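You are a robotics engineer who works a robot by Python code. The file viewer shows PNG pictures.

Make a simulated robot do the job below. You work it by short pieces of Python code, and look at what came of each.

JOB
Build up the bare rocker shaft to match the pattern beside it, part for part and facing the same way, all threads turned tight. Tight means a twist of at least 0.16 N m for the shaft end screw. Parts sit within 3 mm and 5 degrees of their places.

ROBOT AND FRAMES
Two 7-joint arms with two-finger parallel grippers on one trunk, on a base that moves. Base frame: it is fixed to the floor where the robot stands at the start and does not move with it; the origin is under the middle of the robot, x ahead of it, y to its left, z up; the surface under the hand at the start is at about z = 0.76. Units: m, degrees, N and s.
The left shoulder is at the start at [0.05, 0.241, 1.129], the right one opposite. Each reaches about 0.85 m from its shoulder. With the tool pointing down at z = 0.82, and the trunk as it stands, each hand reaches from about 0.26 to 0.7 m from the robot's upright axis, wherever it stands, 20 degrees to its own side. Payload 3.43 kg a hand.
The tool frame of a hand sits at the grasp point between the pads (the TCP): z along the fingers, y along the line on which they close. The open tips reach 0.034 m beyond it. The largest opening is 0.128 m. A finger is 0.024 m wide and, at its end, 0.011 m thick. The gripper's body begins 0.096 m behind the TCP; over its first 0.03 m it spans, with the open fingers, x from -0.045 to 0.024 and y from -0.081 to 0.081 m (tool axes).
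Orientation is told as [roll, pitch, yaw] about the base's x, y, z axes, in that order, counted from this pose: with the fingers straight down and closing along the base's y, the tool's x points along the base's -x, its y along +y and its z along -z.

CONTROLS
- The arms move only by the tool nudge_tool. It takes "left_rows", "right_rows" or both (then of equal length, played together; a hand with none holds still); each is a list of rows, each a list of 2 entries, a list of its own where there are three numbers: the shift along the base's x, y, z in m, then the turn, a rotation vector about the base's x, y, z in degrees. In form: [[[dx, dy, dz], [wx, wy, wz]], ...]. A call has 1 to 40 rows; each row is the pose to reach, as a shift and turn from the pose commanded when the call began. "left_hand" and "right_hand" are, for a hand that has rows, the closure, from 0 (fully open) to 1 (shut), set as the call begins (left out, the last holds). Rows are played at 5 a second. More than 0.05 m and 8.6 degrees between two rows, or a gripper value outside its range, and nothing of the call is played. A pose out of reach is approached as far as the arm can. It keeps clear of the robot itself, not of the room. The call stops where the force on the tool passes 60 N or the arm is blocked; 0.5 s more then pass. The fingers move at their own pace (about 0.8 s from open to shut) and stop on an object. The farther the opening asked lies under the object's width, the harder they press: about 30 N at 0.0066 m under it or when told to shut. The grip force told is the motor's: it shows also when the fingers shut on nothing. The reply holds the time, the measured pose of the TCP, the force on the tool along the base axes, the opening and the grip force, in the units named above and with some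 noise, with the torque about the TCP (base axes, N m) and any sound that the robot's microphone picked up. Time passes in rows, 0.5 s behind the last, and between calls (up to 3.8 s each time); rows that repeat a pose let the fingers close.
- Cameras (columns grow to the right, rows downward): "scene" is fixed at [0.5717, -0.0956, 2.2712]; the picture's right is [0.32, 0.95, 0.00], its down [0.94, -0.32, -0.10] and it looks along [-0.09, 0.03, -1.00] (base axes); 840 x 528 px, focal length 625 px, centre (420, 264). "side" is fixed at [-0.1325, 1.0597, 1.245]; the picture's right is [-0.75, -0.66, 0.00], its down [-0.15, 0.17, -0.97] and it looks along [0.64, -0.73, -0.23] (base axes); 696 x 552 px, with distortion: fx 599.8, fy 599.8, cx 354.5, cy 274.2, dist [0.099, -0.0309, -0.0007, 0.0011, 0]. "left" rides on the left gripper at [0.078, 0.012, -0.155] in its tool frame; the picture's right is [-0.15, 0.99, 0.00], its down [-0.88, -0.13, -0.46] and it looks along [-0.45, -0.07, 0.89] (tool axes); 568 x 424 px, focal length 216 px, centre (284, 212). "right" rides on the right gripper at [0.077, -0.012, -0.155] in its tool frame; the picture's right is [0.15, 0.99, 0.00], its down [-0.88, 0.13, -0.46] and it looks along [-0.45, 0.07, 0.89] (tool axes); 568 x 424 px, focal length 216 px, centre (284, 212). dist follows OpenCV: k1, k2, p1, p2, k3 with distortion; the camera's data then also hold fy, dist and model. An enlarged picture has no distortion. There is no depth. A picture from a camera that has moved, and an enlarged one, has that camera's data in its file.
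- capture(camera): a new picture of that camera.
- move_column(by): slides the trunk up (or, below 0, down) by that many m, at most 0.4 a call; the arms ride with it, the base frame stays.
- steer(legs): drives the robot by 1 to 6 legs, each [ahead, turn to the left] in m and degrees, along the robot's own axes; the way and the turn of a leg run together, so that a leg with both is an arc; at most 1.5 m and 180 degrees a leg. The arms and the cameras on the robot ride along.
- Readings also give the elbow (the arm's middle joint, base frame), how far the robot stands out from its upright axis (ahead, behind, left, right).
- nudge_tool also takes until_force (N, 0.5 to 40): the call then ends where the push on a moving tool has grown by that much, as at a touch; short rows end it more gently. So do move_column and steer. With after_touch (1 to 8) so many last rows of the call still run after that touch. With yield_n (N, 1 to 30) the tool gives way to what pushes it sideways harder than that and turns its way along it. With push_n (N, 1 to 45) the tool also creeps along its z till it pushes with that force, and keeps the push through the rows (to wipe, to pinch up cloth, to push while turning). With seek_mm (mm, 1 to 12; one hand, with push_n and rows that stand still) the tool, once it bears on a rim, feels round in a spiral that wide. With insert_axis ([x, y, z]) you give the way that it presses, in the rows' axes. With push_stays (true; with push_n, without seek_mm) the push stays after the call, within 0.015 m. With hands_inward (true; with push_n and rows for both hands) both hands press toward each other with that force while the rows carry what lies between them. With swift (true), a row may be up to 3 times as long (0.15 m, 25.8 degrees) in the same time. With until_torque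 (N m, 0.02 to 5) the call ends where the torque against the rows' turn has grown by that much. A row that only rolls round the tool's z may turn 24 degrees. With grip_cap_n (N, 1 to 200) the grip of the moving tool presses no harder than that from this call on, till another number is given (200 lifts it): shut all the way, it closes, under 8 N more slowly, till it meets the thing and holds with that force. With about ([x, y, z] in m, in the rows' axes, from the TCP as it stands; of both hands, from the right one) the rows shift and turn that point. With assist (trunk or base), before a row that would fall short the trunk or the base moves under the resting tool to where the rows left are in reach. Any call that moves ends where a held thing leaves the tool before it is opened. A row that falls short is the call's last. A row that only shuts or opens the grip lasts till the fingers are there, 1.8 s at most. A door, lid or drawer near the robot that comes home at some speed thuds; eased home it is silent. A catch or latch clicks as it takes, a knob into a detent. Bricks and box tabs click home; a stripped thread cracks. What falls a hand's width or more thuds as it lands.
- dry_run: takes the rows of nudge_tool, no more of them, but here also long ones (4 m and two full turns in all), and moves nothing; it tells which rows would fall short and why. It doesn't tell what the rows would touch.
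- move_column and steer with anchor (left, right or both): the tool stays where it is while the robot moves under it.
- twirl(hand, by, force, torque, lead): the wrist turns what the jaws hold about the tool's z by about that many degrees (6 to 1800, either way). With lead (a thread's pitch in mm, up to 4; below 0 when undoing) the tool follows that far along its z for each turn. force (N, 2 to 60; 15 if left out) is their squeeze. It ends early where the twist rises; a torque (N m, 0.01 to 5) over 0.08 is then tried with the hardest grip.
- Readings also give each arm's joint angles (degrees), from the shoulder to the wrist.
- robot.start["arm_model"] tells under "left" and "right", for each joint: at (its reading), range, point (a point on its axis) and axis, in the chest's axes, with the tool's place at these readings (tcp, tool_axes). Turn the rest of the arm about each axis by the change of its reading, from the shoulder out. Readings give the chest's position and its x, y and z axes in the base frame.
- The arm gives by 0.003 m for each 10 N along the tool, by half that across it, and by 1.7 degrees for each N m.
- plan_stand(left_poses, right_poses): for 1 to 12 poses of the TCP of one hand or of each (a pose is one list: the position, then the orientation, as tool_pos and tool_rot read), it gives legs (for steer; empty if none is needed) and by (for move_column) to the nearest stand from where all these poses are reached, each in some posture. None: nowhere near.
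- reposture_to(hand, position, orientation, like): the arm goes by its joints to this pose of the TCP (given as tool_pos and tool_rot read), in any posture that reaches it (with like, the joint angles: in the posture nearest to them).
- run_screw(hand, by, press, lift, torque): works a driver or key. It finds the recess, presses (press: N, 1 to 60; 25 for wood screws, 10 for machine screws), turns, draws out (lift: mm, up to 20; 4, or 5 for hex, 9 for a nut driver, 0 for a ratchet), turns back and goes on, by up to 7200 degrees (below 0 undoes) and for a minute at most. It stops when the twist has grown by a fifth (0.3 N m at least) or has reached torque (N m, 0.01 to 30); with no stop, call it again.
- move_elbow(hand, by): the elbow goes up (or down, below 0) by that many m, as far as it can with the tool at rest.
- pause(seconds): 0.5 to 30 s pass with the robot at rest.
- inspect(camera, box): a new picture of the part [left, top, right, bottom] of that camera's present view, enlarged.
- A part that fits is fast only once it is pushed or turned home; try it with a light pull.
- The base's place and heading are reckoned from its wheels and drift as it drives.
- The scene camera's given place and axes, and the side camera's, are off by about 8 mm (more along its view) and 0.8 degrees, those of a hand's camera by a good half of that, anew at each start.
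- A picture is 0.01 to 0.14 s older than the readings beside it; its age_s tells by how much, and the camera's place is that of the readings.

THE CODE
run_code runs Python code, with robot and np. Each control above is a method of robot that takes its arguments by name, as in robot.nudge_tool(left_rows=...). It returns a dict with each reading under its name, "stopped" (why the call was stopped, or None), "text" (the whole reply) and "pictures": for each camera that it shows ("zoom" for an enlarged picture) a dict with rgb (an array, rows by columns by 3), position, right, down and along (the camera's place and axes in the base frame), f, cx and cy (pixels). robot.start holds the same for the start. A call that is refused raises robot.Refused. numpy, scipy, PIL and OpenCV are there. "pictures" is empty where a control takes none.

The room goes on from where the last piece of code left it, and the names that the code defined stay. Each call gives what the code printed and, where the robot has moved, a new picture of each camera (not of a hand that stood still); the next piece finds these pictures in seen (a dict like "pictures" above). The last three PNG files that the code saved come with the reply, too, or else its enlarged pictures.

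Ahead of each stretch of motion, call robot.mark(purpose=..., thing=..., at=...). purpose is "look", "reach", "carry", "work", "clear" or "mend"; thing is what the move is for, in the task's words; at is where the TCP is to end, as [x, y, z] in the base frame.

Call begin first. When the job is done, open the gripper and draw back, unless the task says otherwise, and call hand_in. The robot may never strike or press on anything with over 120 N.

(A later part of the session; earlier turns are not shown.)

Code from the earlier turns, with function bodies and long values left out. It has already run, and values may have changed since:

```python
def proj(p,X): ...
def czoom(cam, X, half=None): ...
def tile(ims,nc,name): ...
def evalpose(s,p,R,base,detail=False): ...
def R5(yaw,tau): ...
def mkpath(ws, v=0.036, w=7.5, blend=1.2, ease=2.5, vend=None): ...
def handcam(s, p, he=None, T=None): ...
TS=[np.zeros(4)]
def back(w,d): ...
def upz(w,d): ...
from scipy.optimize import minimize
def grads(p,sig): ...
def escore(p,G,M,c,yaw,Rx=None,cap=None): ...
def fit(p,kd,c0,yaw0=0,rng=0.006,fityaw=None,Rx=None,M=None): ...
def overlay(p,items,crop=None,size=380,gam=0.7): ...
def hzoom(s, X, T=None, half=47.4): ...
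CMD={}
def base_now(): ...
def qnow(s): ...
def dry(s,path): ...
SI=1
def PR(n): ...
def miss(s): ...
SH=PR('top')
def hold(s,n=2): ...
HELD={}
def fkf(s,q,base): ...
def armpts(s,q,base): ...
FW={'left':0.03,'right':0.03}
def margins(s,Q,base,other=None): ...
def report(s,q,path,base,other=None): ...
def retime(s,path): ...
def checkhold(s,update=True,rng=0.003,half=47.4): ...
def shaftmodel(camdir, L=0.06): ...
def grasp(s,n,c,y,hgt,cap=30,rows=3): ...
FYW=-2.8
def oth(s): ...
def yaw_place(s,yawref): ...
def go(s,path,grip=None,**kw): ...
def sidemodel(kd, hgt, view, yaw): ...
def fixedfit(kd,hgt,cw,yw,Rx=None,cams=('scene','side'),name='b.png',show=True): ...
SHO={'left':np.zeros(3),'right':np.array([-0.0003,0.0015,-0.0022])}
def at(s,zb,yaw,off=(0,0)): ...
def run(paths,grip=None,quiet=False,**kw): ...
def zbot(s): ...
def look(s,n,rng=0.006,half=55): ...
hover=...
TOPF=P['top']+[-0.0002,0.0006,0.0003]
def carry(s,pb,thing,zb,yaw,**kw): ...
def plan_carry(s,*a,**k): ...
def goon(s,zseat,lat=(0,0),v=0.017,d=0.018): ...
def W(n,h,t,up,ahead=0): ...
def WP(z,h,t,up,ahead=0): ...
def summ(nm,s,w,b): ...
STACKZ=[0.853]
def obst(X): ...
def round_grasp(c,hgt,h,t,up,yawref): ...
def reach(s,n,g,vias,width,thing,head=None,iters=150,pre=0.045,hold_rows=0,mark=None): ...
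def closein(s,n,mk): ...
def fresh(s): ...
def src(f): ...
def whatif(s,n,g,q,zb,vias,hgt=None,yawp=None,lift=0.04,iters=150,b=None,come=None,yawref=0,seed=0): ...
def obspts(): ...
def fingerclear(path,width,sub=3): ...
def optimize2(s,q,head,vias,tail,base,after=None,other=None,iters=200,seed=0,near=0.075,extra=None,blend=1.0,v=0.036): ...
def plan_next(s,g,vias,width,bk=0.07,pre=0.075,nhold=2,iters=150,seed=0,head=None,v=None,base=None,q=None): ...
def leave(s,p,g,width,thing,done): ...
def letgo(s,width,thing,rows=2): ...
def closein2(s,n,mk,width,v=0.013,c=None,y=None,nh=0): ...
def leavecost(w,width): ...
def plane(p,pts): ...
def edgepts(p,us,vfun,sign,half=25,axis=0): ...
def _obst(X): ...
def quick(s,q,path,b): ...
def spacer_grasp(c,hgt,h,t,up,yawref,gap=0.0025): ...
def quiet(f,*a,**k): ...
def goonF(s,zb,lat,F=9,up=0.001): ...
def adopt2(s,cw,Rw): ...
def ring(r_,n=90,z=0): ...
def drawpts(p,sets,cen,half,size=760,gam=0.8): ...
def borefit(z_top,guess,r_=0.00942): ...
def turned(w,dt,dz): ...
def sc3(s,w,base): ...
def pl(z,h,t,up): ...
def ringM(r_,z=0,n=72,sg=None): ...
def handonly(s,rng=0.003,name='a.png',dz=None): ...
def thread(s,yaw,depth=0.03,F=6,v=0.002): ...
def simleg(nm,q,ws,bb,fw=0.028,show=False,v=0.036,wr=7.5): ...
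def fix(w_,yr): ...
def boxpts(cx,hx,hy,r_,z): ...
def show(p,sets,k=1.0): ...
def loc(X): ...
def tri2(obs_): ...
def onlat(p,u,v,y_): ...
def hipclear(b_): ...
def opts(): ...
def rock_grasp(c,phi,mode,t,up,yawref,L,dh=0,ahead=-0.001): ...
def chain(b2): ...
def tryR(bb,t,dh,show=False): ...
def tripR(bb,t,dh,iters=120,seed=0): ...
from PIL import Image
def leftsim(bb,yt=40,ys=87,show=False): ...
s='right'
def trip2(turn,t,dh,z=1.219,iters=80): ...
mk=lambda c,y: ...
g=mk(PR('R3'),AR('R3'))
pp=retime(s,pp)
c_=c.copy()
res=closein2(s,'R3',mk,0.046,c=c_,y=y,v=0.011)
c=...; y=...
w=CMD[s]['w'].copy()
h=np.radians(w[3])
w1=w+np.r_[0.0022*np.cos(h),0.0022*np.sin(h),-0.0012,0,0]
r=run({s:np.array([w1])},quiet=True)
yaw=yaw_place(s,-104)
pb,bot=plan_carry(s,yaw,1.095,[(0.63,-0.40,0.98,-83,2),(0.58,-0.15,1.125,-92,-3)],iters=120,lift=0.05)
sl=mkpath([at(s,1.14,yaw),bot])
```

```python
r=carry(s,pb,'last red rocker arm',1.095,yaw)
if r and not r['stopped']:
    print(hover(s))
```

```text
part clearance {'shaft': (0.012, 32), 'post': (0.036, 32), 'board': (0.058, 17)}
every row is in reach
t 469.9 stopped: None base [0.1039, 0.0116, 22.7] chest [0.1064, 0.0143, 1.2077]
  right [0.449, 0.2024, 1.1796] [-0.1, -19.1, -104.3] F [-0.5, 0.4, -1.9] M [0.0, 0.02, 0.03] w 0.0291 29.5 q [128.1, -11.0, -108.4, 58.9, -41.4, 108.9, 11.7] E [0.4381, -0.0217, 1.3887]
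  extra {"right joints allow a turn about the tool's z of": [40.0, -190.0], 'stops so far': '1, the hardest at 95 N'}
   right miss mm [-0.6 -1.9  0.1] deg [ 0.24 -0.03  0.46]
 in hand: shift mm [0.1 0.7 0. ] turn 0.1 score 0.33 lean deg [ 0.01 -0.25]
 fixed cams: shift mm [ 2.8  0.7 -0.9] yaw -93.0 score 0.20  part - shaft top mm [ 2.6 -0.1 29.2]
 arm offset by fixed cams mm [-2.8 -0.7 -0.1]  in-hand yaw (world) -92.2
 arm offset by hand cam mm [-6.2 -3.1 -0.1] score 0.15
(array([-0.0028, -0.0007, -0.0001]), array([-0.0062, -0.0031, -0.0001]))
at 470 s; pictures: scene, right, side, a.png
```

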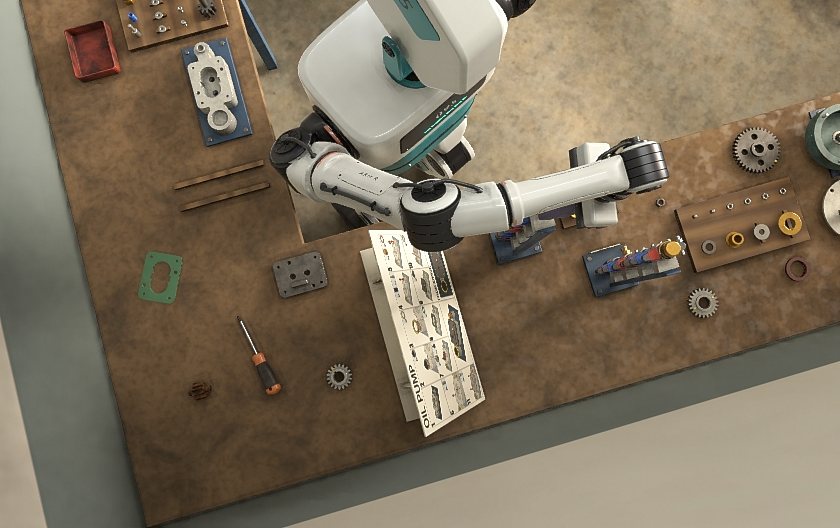

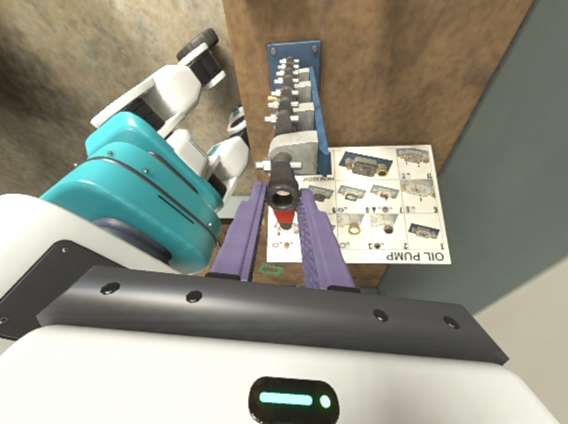

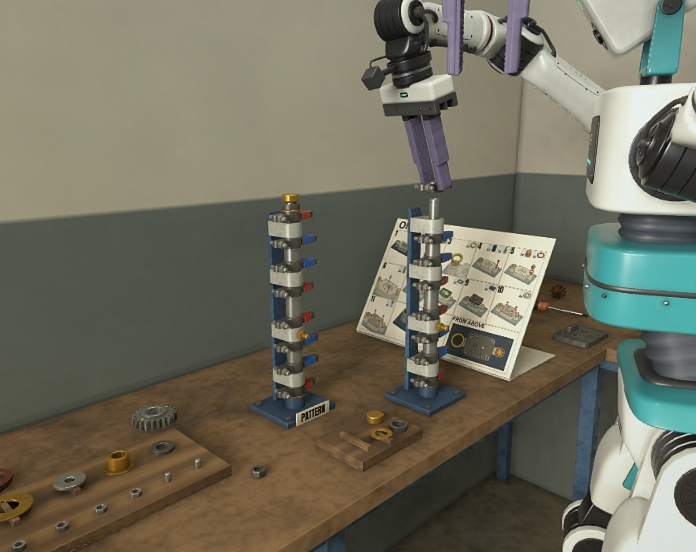

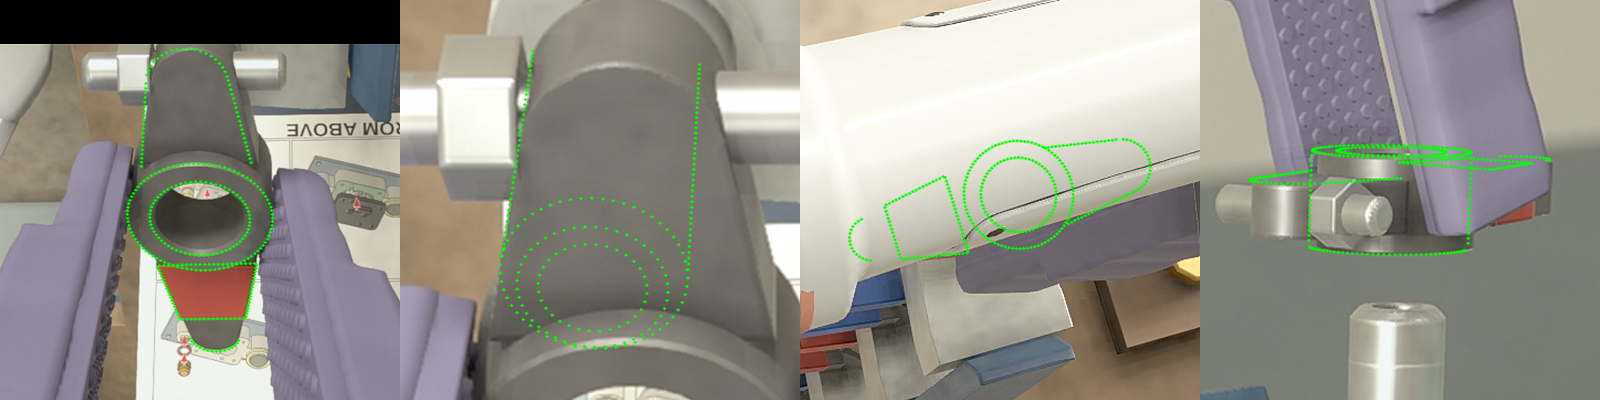

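```python
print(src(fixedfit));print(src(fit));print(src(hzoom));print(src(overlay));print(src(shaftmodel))
cped=SH.copy();cped[2]=1.0942+0.0014
p2=handcam(s,hzoom(s,cped+[0.008,0,0],None,55));yp=FYW-np.degrees(TS[SI][3])
c2,y2,sc=fit(p2,'P',cped+[-0.002,0,0],yp,0.005);print((c2-cped)*1000,y2,sc)
pl=robot.capture(camera='left')['pictures']['left'];print(proj(pl,SH),proj(pl,SH+[0,0,0.03]))
tile([overlay(p2,[('P',c2,y2)],size=600)],1,'b.png')
```

```text
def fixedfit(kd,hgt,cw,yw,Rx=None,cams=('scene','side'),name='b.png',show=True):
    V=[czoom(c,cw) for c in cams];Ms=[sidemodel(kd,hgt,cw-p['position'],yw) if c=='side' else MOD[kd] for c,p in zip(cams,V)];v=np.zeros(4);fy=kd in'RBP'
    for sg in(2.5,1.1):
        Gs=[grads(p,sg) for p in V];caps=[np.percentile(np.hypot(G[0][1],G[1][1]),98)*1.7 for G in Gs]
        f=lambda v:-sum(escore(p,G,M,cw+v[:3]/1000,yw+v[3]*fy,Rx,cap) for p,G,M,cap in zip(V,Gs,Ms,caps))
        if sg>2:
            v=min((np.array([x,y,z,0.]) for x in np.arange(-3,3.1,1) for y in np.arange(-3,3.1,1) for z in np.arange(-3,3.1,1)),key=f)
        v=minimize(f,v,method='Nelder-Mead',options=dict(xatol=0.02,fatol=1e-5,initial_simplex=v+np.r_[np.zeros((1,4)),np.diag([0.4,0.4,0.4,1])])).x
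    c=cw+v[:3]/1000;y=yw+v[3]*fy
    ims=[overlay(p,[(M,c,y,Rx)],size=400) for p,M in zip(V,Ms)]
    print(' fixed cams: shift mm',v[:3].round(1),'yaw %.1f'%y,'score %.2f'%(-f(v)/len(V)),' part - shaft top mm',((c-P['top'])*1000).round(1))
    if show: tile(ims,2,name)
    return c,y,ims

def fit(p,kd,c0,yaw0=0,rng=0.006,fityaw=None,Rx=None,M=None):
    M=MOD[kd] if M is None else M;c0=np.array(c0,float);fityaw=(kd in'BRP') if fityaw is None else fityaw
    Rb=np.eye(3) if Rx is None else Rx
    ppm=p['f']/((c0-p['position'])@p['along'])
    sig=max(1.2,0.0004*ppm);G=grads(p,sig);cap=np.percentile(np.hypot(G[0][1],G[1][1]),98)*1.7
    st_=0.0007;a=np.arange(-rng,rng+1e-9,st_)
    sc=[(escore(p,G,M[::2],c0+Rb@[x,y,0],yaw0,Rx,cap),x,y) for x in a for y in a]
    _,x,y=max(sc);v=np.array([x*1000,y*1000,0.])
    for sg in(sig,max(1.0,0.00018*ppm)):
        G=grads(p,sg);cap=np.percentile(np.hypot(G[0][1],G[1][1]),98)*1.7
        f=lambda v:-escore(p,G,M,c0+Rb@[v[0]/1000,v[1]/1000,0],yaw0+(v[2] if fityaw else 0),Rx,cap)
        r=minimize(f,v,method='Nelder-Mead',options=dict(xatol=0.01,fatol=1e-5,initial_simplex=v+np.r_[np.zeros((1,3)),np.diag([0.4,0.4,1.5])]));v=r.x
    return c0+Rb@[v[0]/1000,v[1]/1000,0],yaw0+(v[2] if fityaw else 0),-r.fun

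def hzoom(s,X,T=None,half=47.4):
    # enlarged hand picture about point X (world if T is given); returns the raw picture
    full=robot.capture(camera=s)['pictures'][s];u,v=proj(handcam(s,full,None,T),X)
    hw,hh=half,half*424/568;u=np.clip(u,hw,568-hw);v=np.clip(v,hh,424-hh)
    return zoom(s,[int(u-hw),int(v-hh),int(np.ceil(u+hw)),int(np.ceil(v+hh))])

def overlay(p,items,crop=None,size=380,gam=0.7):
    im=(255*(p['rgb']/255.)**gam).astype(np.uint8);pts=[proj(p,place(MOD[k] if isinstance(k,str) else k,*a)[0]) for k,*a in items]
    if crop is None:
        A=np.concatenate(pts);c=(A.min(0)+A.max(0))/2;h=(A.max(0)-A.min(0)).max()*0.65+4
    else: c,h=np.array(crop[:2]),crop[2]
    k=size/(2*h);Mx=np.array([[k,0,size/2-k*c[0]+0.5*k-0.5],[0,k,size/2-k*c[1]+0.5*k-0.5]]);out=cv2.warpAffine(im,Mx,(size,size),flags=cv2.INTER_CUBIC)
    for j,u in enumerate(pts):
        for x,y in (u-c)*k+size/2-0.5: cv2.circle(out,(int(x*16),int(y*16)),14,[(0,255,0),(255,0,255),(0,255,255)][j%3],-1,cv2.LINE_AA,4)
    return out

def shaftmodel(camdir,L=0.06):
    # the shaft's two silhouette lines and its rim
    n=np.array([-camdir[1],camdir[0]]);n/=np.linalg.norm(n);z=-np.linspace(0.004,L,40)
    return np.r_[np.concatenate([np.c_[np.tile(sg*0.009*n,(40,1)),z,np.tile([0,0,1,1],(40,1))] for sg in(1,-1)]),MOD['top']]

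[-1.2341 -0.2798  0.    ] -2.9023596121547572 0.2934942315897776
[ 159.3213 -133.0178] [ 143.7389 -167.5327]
at 470 s; pictures: b.png
```

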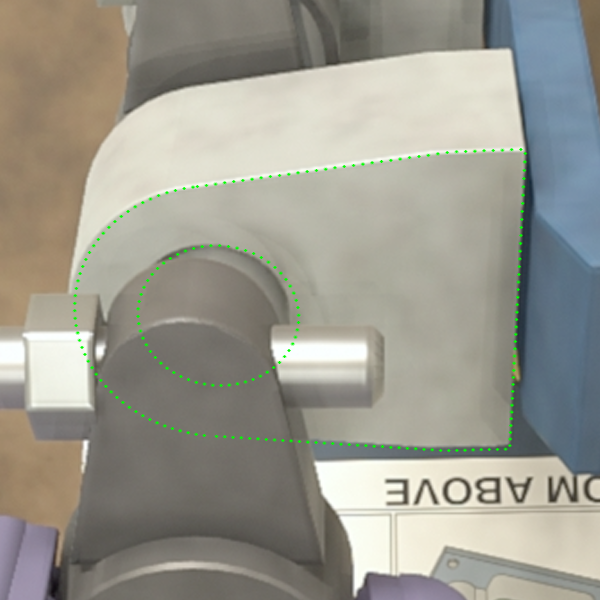

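```python
def sideoff(kd,hgt,cw,yw,Rx=None):
    # part relative to the shaft as the side camera sees it: (along picture's right, up)
    q=czoom('side',(cw+TOPF)/2-[0,0,0.008]);n=q['right']*[1,1,0];n/=np.linalg.norm(n)
    los=cw-q['position'];los[2]=0;los/=np.linalg.norm(los);n=np.array([los[1],-los[0],0]);out=[]
    Mp=sidemodel(kd,hgt,cw-q['position'],yw);Ms=shaftmodel(TOPF-q['position'],0.012)
    for M,c0,y0,R_ in((Mp,cw,yw,Rx),(Ms,TOPF,0,None)):
        v=np.zeros(2)
        for sg in(2.5,1.1):
            G=grads(q,sg);cap=np.percentile(np.hypot(G[0][1],G[1][1]),98)*1.7
            f=lambda v:-escore(q,G,M,c0+(v[0]*n+[0,0,v[1]])/1000,y0,R_,cap)
            if sg>2: v=min((np.array([x,z]) for x in np.arange(-3,3.1,0.5) for z in np.arange(-3,3.1,0.5) if M is Mp or max(abs(x),abs(z))<1.1),key=f)
            v=minimize(f,v,method='Nelder-Mead',options=dict(xatol=0.01,fatol=1e-5,initial_simplex=v+np.r_[np.zeros((1,2)),np.eye(2)*0.3])).x
        out.append(c0+(v[0]*n+[0,0,v[1]])/1000)
    d=out[0]-out[1];print(' side: lateral %.2f dz %.2f (shaft fit off %s)'%(d@n*1000,d[2]*1000,((out[1]-TOPF)*1000).round(2)),'n',n.round(2))
    return n,d@n,out[0][2]-TOPF[2],overlay(q,[(Mp,out[0],yw,Rx),(Ms,out[1],0)],size=520)
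def downview(s):
    cf,yf,Rx,p=checkhold(s,True,half=55);H=HELD[s];T=TS[SI]
    cped=SH.copy();cped[2]=1.0942+0.0014
    p2=handcam(s,hzoom(s,cped+[0.008,0,0],None,55));c2,y2,sc=fit(p2,'P',cped+[-0.0012,0,0],FYW-np.degrees(T[3]),0.003);c2[0]-=0.0003
    dh=cf-(c2+[0,0,SH[2]-cped[2]]);los=cf-p['position'];los/=np.linalg.norm(los)
    n,lat,dz,im=sideoff(H['kind'],H['h'],TOPF+dh,yf+np.degrees(T[3]),Rx)
    lam=(dz-dh[2])/los[2];d1=dh+lam*los;lam2=(lat-dh@n)/(los@n);d2=dh+lam2*los
    print(' hand',(dh*1000).round(2),'lat %.2f'%(dh@n*1000),'| with side z',(d1*1000).round(2),'| with side lateral',(d2*1000).round(2),'yaw vs pedestal %.1f'%(yf-y2))
    tile([overlay(p,[(H['kind'],cf,yf,Rx)],size=520),overlay(p2,[('P',c2,y2)],size=520),im],3,'a.png');return dh,d1,d2,cf
dh,d1,d2,cf=downview(s);print(miss(s))
```

```text
in hand: shift mm [-0.1 -0.4 -0. ] turn -0.0 score 0.33 lean deg [ 0.01 -0.25]
 side: lateral -2.11 dz 28.97 (shaft fit off [-0.27 -0.18  0.1 ]) n [-0.83 -0.55  0.  ]
 hand [ 1.17 -0.81 29.13] lat -0.53 | with side z [ 1.16 -0.87 29.06] | with side lateral [ 1.57  1.45 31.6 ] yaw vs pedestal -89.3
[-0.0006 -0.0019  0.0001  0.4568 -0.2399]
at 470 s; pictures: a.png
```

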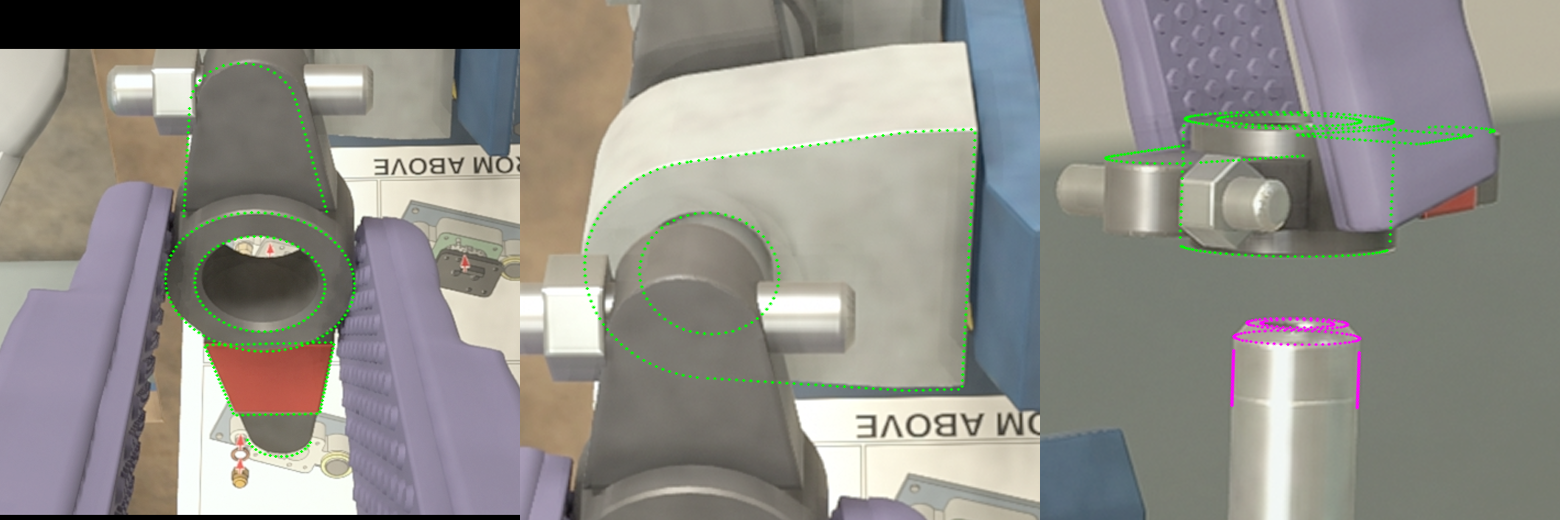

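```python
w0=CMD[s]['w'].copy();w1=w0+np.r_[-0.0015,-0.0005,-0.009,-0.4,0]
r=run({s:np.array([w0+(w1-w0)*u for u in (0.3,0.65,0.9,1.0)])},until_force=5)
dh,d1,d2,cf=downview(s)
```

```text
t 471.0 stopped: None base [0.1038, 0.0116, 22.7] chest [0.1064, 0.0143, 1.2077]
  right [0.4479, 0.1988, 1.1708] [-0.1, -19.1, -104.9] F [-0.4, 0.2, -1.6] M [0.01, 0.03, 0.02] w 0.0291 30.2 q [127.7, -10.1, -108.6, 61.3, -41.4, 107.3, 13.0] E [0.4407, -0.0252, 1.3831]
  extra {"right joints allow a turn about the tool's z of": [50.0, -190.0], 'stops so far': '1, the hardest at 95 N'}
   right miss mm [ 0.  -4.  -0.5] deg [0.25 0.01 0.28]
 in hand: shift mm [ 0.1 -0.1 -0. ] turn -0.1 score 0.33 lean deg [ 0.05 -0.26]
 side: lateral 0.13 dz 20.18 (shaft fit off [-0.27 -0.18  0.13]) n [-0.83 -0.55  0.  ]
 hand [-0.15 -3.76 19.53] lat 2.19 | with side z [-0.01 -3.05 20.31] | with side lateral [ 0.4  -0.84 22.72] yaw vs pedestal -89.8
at 471 s; pictures: scene, right, side, a.png
```

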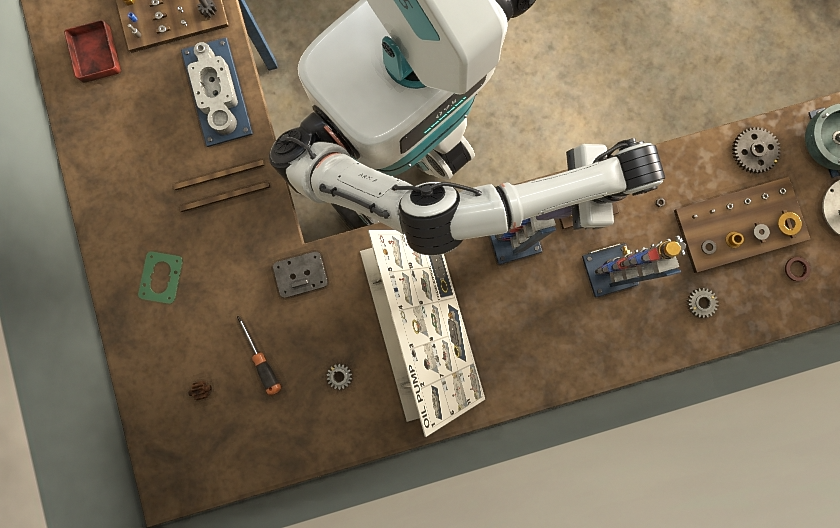

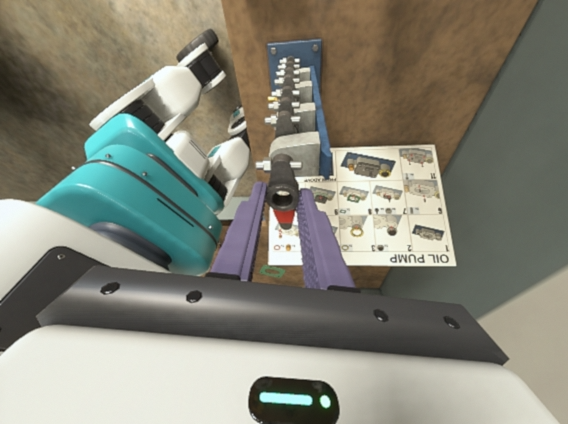

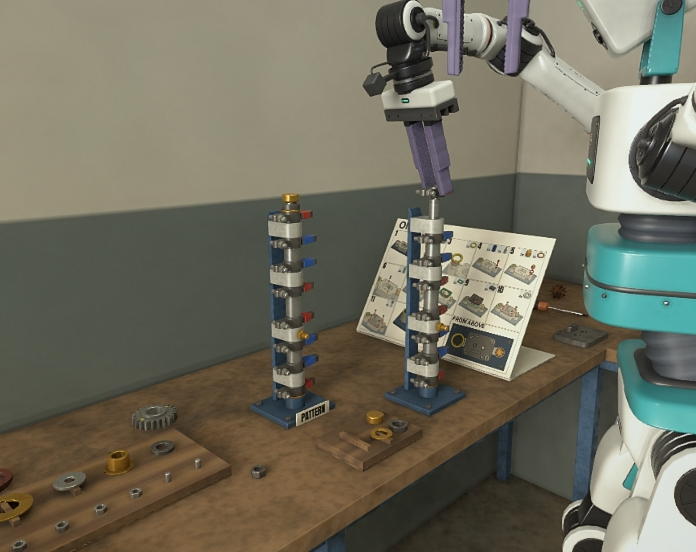

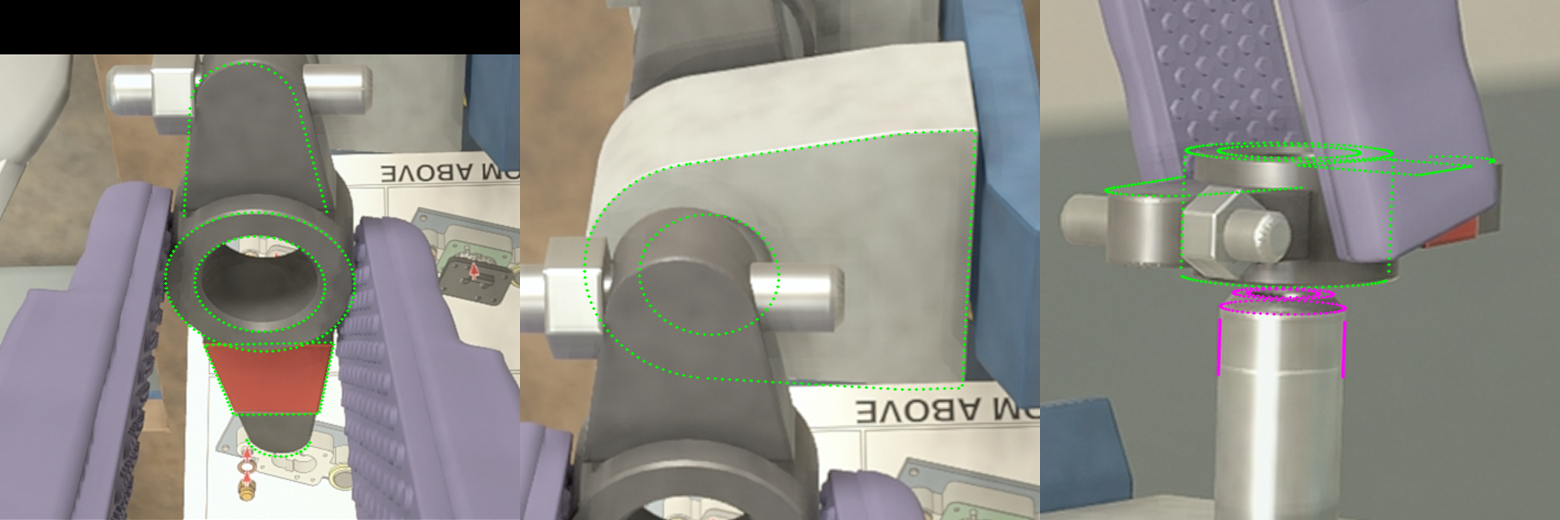

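```python
w=CMD[s]['w'].copy();w1=w+np.r_[-0.0001,0.0023,0,-0.2,0]
zs=np.r_[0.0003,0.0012,0.0028,0.0045,0.006,0.008,0.010,0.0115,0.013,0.0145,0.016,0.019,0.023,0.027]
r=run({s:np.array([upz(w1,-z) for z in zs])},until_force=6)
print(zbot(s));dh,d1,d2,cf=downview(s)
```

```text
t 474.2 stopped: None base [0.1038, 0.0117, 22.7] chest [0.1061, 0.0147, 1.2077]
  right [0.4479, 0.2025, 1.1429] [-0.2, -18.8, -105.3] F [-1.5, 2.5, -0.4] M [0.07, 0.07, 0.03] w 0.0291 30.1 q [125.4, -9.9, -109.6, 63.9, -42.6, 103.8, 14.6] E [0.4469, -0.0238, 1.3774]
  extra {"right joints allow a turn about the tool's z of": [50.0, -190.0], 'stops so far': '1, the hardest at 95 N'}
   right miss mm [-0.2  2.3 -0.4] deg [ 0.22  0.09 -0.31]
1.103747207193321
 in hand: shift mm [0.1 0.5 0. ] turn 0.1 score 0.39 lean deg [ 0.07 -0.46]
 side: lateral -1.71 dz -6.69 (shaft fit off [-0.3  -0.2   0.08]) n [-0.83 -0.55  0.  ]
 hand [ 0.   -1.02 -7.91] lat 0.56 | with side z [ 0.24  0.16 -6.6 ] | with side lateral [ 0.63  2.15 -4.4 ] yaw vs pedestal -90.0
at 474 s; pictures: scene, right, side, a.png
```

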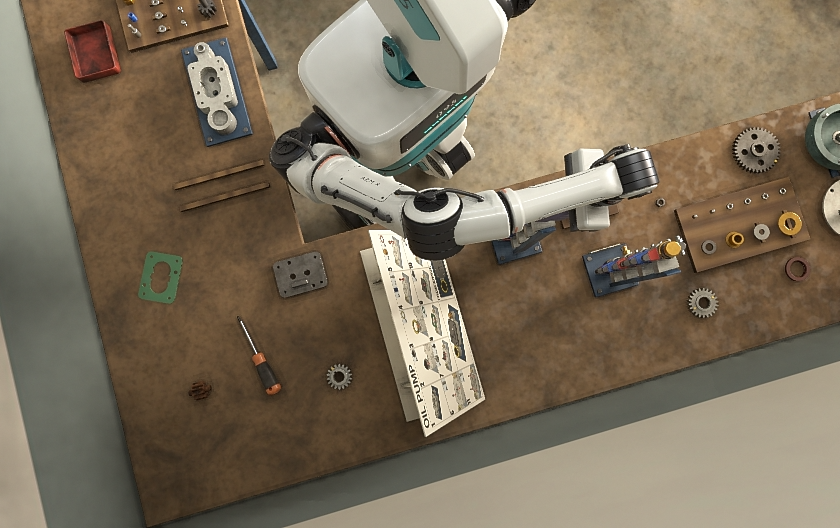

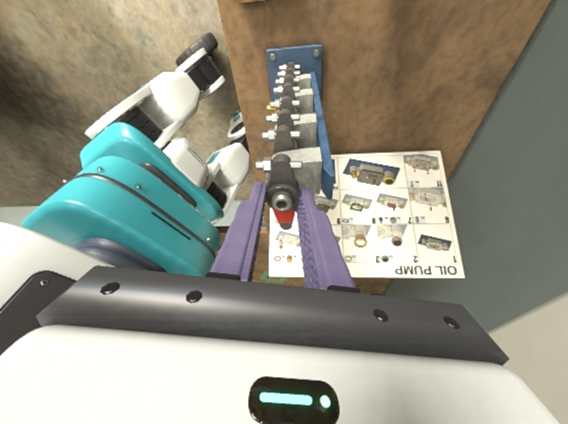

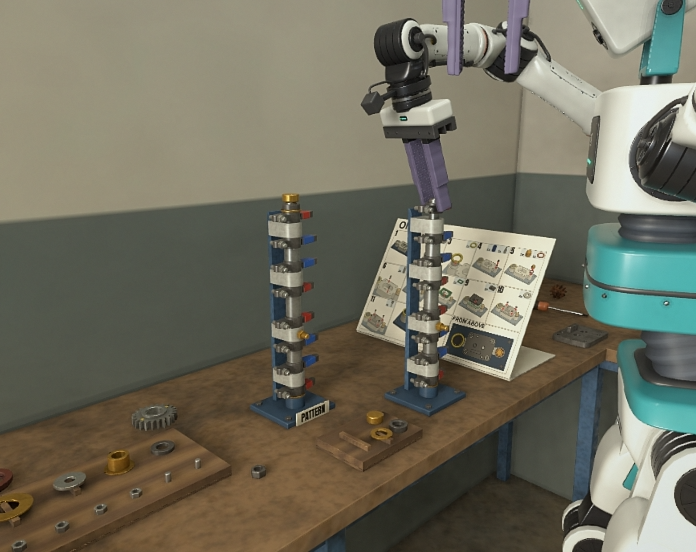

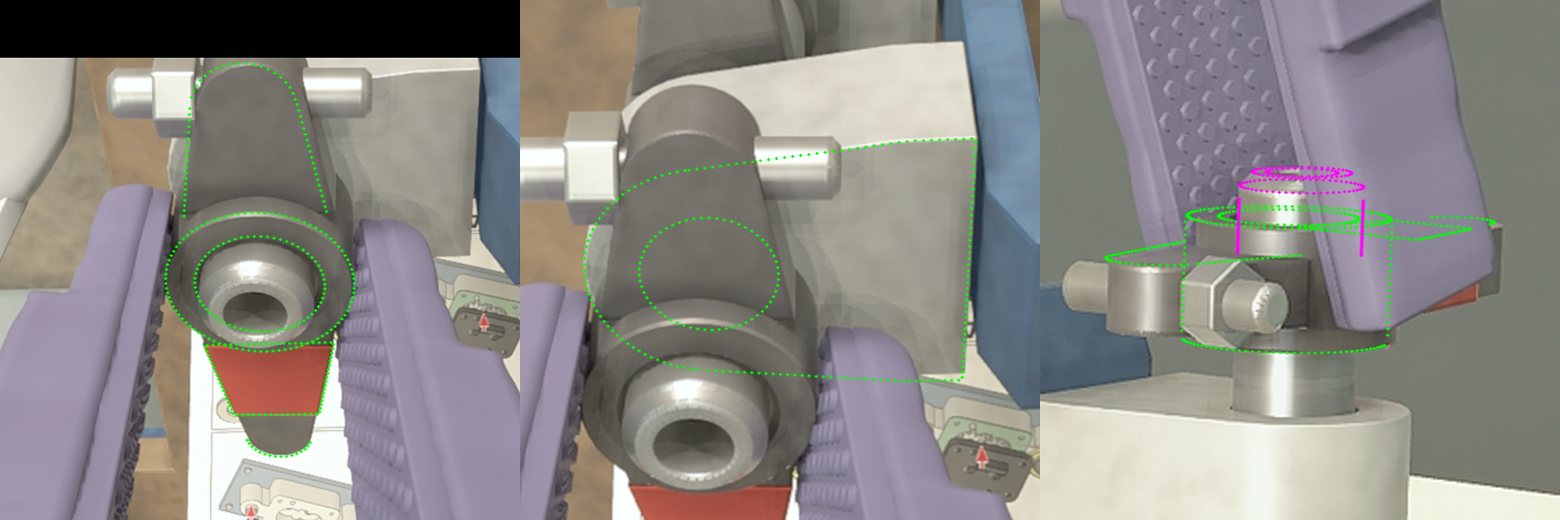

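```python
w=CMD[s]['w'].copy();w1=w+np.r_[-0.0002,0.0003,0,0,0]
r=run({s:np.array([upz(w1,-z) for z in (0.003,0.006,0.008,0.0097,0.0114,0.013,0.0145)])},until_force=5)
print(zbot(s));dh,d1,d2,cf=downview(s)
```

```text
t 476.1 stopped: stopped in row 7 (right hand): the force on the tool changed by as much as was asked; the commanded pose now lies on the row's line, as far along as the tool got base [0.1039, 0.0116, 22.7] chest [0.1062, 0.0143, 1.2077]
  right [0.448, 0.2043, 1.1337] [-0.1, -19.0, -105.3] F [0.0, -0.6, -0.3] M [-0.02, -0.03, 0.01] w 0.0291 30.0 q [124.6, -10.0, -109.9, 64.6, -43.1, 102.8, 15.0] E [0.4492, -0.0204, 1.3726]
  extra {"right joints allow a turn about the tool's z of": [50.0, -190.0], 'stops so far': '1, the hardest at 95 N'}
   right miss mm [-0.3  0.7  5.4] deg [-0.04  0.01 -0.28]
1.0951144145369687
 in hand: shift mm [-0.1  0.2  0. ] turn 0.1 score 0.32 lean deg [-0.01 -0.19]
 side: lateral -4.60 dz -14.64 (shaft fit off [-0.2  -0.13 -2.19]) n [-0.83 -0.55  0.  ]
 hand [ -0.13   0.02 -16.55] lat 0.10 | with side z [ -0.18  -0.24 -16.83] | with side lateral [ 1.15  6.59 -9.33] yaw vs pedestal -89.6
at 476 s; pictures: scene, right, side, a.png
```

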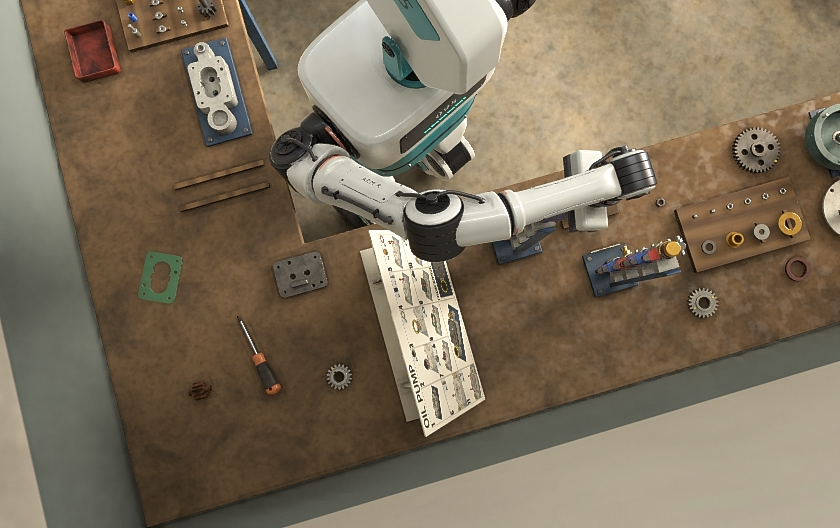

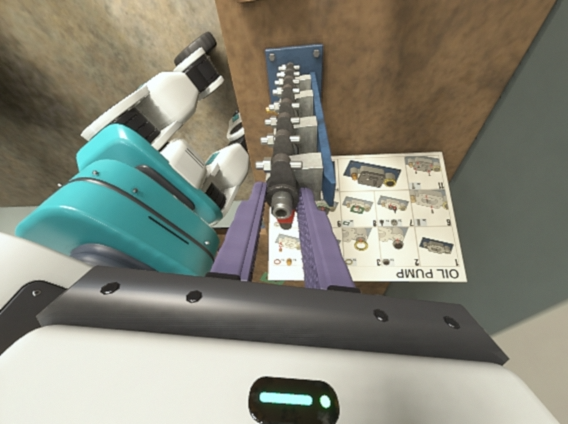

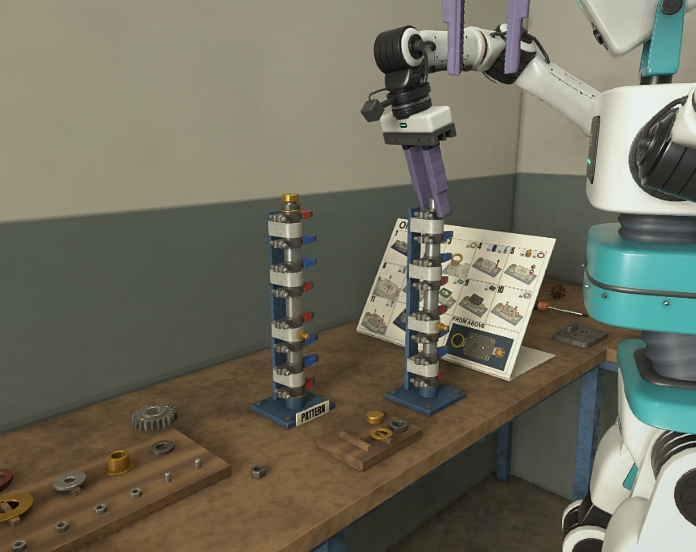

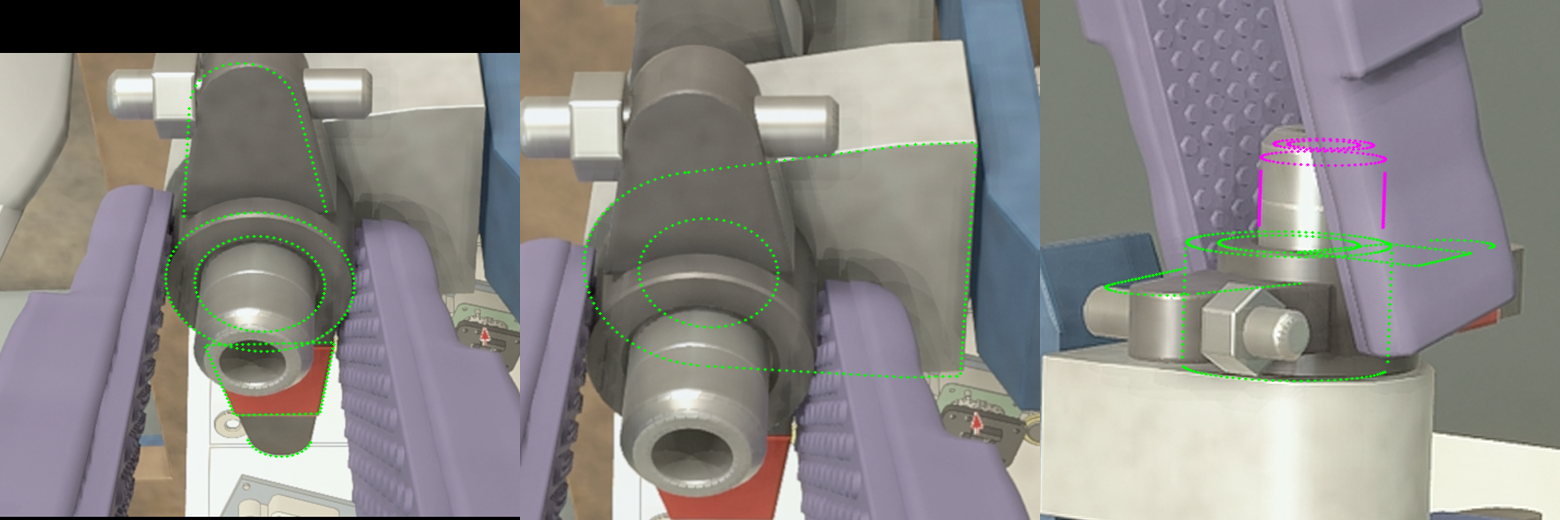

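```python
STACKZ[0]=1.113
w=CMD[s]['w'].copy();b=base_now();FW[s]=0.024
park=np.array([0.54,-0.09,1.17,-100,-3.])
p=mkpath([w,back(w,0.02),np.r_[w[0]+0.002,w[1]+0.008,1.195,w[3],17],np.r_[0.475,0.12,1.205,-103,12],park],v=[0.012,0.018,0.028,0.034],blend=1.0)
p=np.r_[hold(s,3),retime(s,p)]
qp=report(s,qnow(s),p,b,oth(s));print((fingerclear(p,0.036,2)*1000).round(0).T);print(np.round(p,3));print(dry(s,p))
L='left';ql=qnow(L);FW[L]=0.03
for tgt in (np.r_[PR('W1')[:2]+[-0.01,0.02],0.90,80,0],np.r_[0.34,0.47,0.97,85,0]):
    e=evalpose(L,tgt[:3],R5(*tgt[3:]),b);ok=np.where((e['Q'][:,1]<100)&(e['jm']>10)&(e['Q'][:,5]>0))[0];i=ok[np.argmin(np.abs(e['Q'][ok][:,2]+88))];qe=e['Q'][i];print(tgt,qe.round(0))
    Q=np.linspace(ql,qe,13);D=margins(L,Q,b,armpts(s,qp,b));print({k:round(float(v.min()),3) for k,v in D.items() if v.min()<0.15})
    print(np.array([np.r_[fkf(L,q_,b)[0],fkf(L,q_,b)[1][:,2]] for q_ in Q]).round(2))
```

```text
n=20 err 0.0003 jm [ 30.  12.  37.  29. 106.   7. 157.] dq 7 end [ 140.   60. -110.  115.  -58.   99.   -3.] E [ 0.45 -0.38  1.33] {'f_shaft': (-0.004, 0), 'f_post': (-0.017, 0), 'a_self': (0.032, 6)}
[[  8.   8.   8.   8.   8.   8.   8.   8.   8.   8.   8.   8.  11.  14.  18.  19.  23.  27.  33.  41.  51.  61.  73.  85.  98. 112. 126. 141. 156. 170. 186. 201. 216. 231. 245. 254. 264. 267. 270.]
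 [  7.   7.   7.   7.   7.   7.   7.   7.   7.   8.  11.  17.  24.  30.  37.  42.  46.  49.  54.  60.  68.  76.  84.  92. 103. 113. 125. 137. 150. 164. 178. 192. 206. 220. 234. 242. 251. 254. 257.]]
[[   0.449    0.203    1.135 -105.15    19.103]
 [   0.449    0.203    1.135 -105.15    19.103]
 [   0.449    0.203    1.135 -105.15    19.103]
 [   0.449    0.204    1.137 -105.15    19.086]
 [   0.449    0.206    1.144 -105.15    19.012]
 [   0.45     0.208    1.156 -105.148   18.727]
 [   0.451    0.209    1.171 -105.123   18.105]
 [   0.452    0.204    1.185 -104.996   17.186]
 [   0.456    0.19     1.194 -104.665   16.025]
 [   0.462    0.169    1.199 -104.15    14.681]
 [   0.469    0.143    1.202 -103.573   13.205]
 [   0.477    0.115    1.202 -103.025   11.516]
 [   0.486    0.086    1.199 -102.536    9.548]
 [   0.495    0.056    1.194 -102.084    7.407]
 [   0.504    0.025    1.189 -101.643    5.216]
 [   0.514   -0.006    1.184 -101.204    3.02 ]
 [   0.523   -0.036    1.179 -100.765    0.823]
 [   0.532   -0.066    1.174 -100.348   -1.26 ]
 [   0.538   -0.084    1.171 -100.086   -2.569]
 [   0.54    -0.09     1.17  -100.      -3.   ]]
every row is in reach
[ 0.3936  0.4138  0.9    80.      0.    ] [ 79.  56. -90. 111. -99.  84. -68.]
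{'h_shaft': 0.112, 'a_post': 0.126, 'h_post': 0.081, 'a_pattern': 0.116, 'h_pattern': 0.088, 'f_pattern': 0.126, 'f_table': 0.1}
[[ 0.17  0.55  1.33  0.11 -0.23 -0.97]
 [ 0.15  0.58  1.28  0.13 -0.26 -0.96]
 [ 0.14  0.6   1.22  0.13 -0.3  -0.95]
 [ 0.15  0.61  1.17  0.11 -0.33 -0.94]
 [ 0.16  0.61  1.11  0.09 -0.35 -0.93]
 [ 0.18  0.6   1.07  0.05 -0.37 -0.93]
 [ 0.21  0.58  1.02  0.01 -0.37 -0.93]
 [ 0.24  0.56  0.98 -0.03 -0.35 -0.94]
 [ 0.27  0.54  0.95 -0.06 -0.3  -0.95]
 [ 0.3   0.51  0.93 -0.07 -0.25 -0.97]
 [ 0.34  0.48  0.92 -0.07 -0.17 -0.98]
 [ 0.37  0.45  0.91 -0.05 -0.09 -1.  ]
 [ 0.39  0.41  0.9   0.    0.   -1.  ]]
[ 0.34  0.47  0.97 85.    0.  ] [ 91.  71. -91. 117. -90.  89. -73.]
{'h_pattern': 0.148}
[[ 0.17  0.55  1.33  0.11 -0.23 -0.97]
 [ 0.15  0.57  1.28  0.13 -0.25 -0.96]
 [ 0.14  0.59  1.24  0.13 -0.28 -0.95]
 [ 0.14  0.6   1.19  0.13 -0.31 -0.94]
 [ 0.14  0.6   1.15  0.11 -0.33 -0.94]
 [ 0.16  0.59  1.11  0.09 -0.35 -0.93]
 [ 0.18  0.58  1.07  0.05 -0.35 -0.94]
 [ 0.2   0.57  1.04  0.02 -0.33 -0.94]
 [ 0.23  0.55  1.01 -0.01 -0.3  -0.95]
 [ 0.26  0.53  0.99 -0.03 -0.24 -0.97]
 [ 0.29  0.51  0.98 -0.03 -0.18 -0.98]
 [ 0.32  0.49  0.97 -0.03 -0.09 -1.  ]
 [ 0.34  0.47  0.97  0.    0.   -1.  ]]
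at 476 s; pictures: scene, side
```

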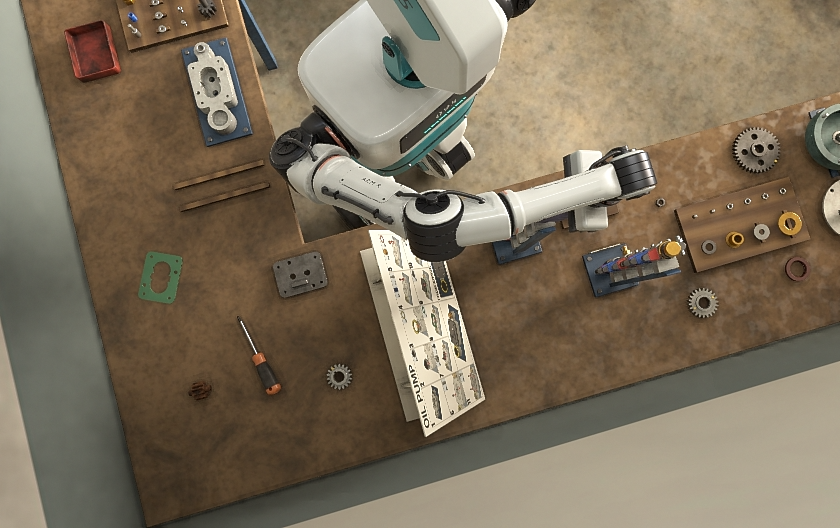

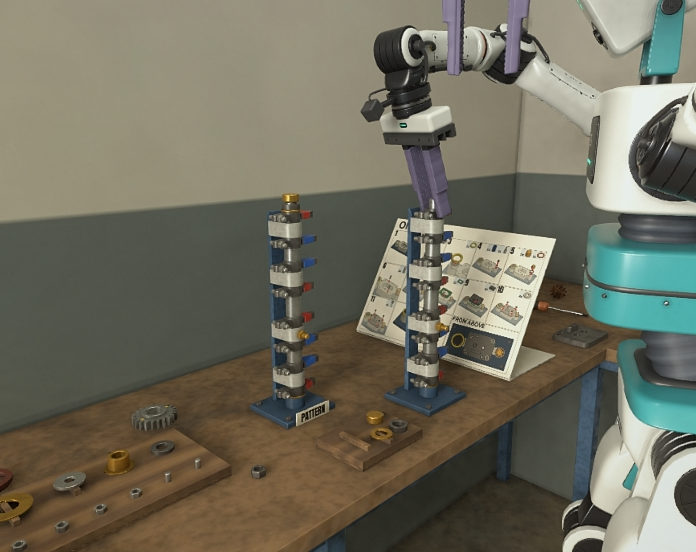

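```python
robot.mark(purpose='clear',thing='last red rocker arm',at=park[:3].tolist())
r=go(s,p,0.036)
_=fixedfit('R',0.018,np.r_[TOPF[:2],1.112],-93)
a=robot.inspect(camera='side',box=[255,180,335,250])['pictures']['zoom']['rgb'];b_=robot.inspect(camera='side',box=[395,180,475,250])['pictures']['zoom']['rgb']
Image.fromarray(np.concatenate([a,b_],1)).save('a.png')
```

```text
t 480.7 stopped: None base [0.1038, 0.0116, 22.7] chest [0.1069, 0.0142, 1.2063]
  right [0.5393, -0.0914, 1.1666] [-0.4, 3.3, -100.0] F [-0.1, -0.8, 0.4] M [-0.01, -0.02, -0.03] w 0.0363 0.1 q [139.3, 61.1, -109.4, 115.1, -58.3, 99.1, -3.4] E [0.4537, -0.3827, 1.3259]
  extra {"right joints allow a turn about the tool's z of": [180.0, -170.0], 'stops so far': '1, the hardest at 95 N'}
   right miss mm [ 0.3 -0.8 -3.1] deg [ 0.43  0.29 -0.1 ]
 fixed cams: shift mm [ 0.1 -0.3 -0.1] yaw -94.6 score 0.47  part - shaft top mm [ -0.1   0.3 -16.4]
at 481 s; pictures: scene, right, side, b.png, a.png
```

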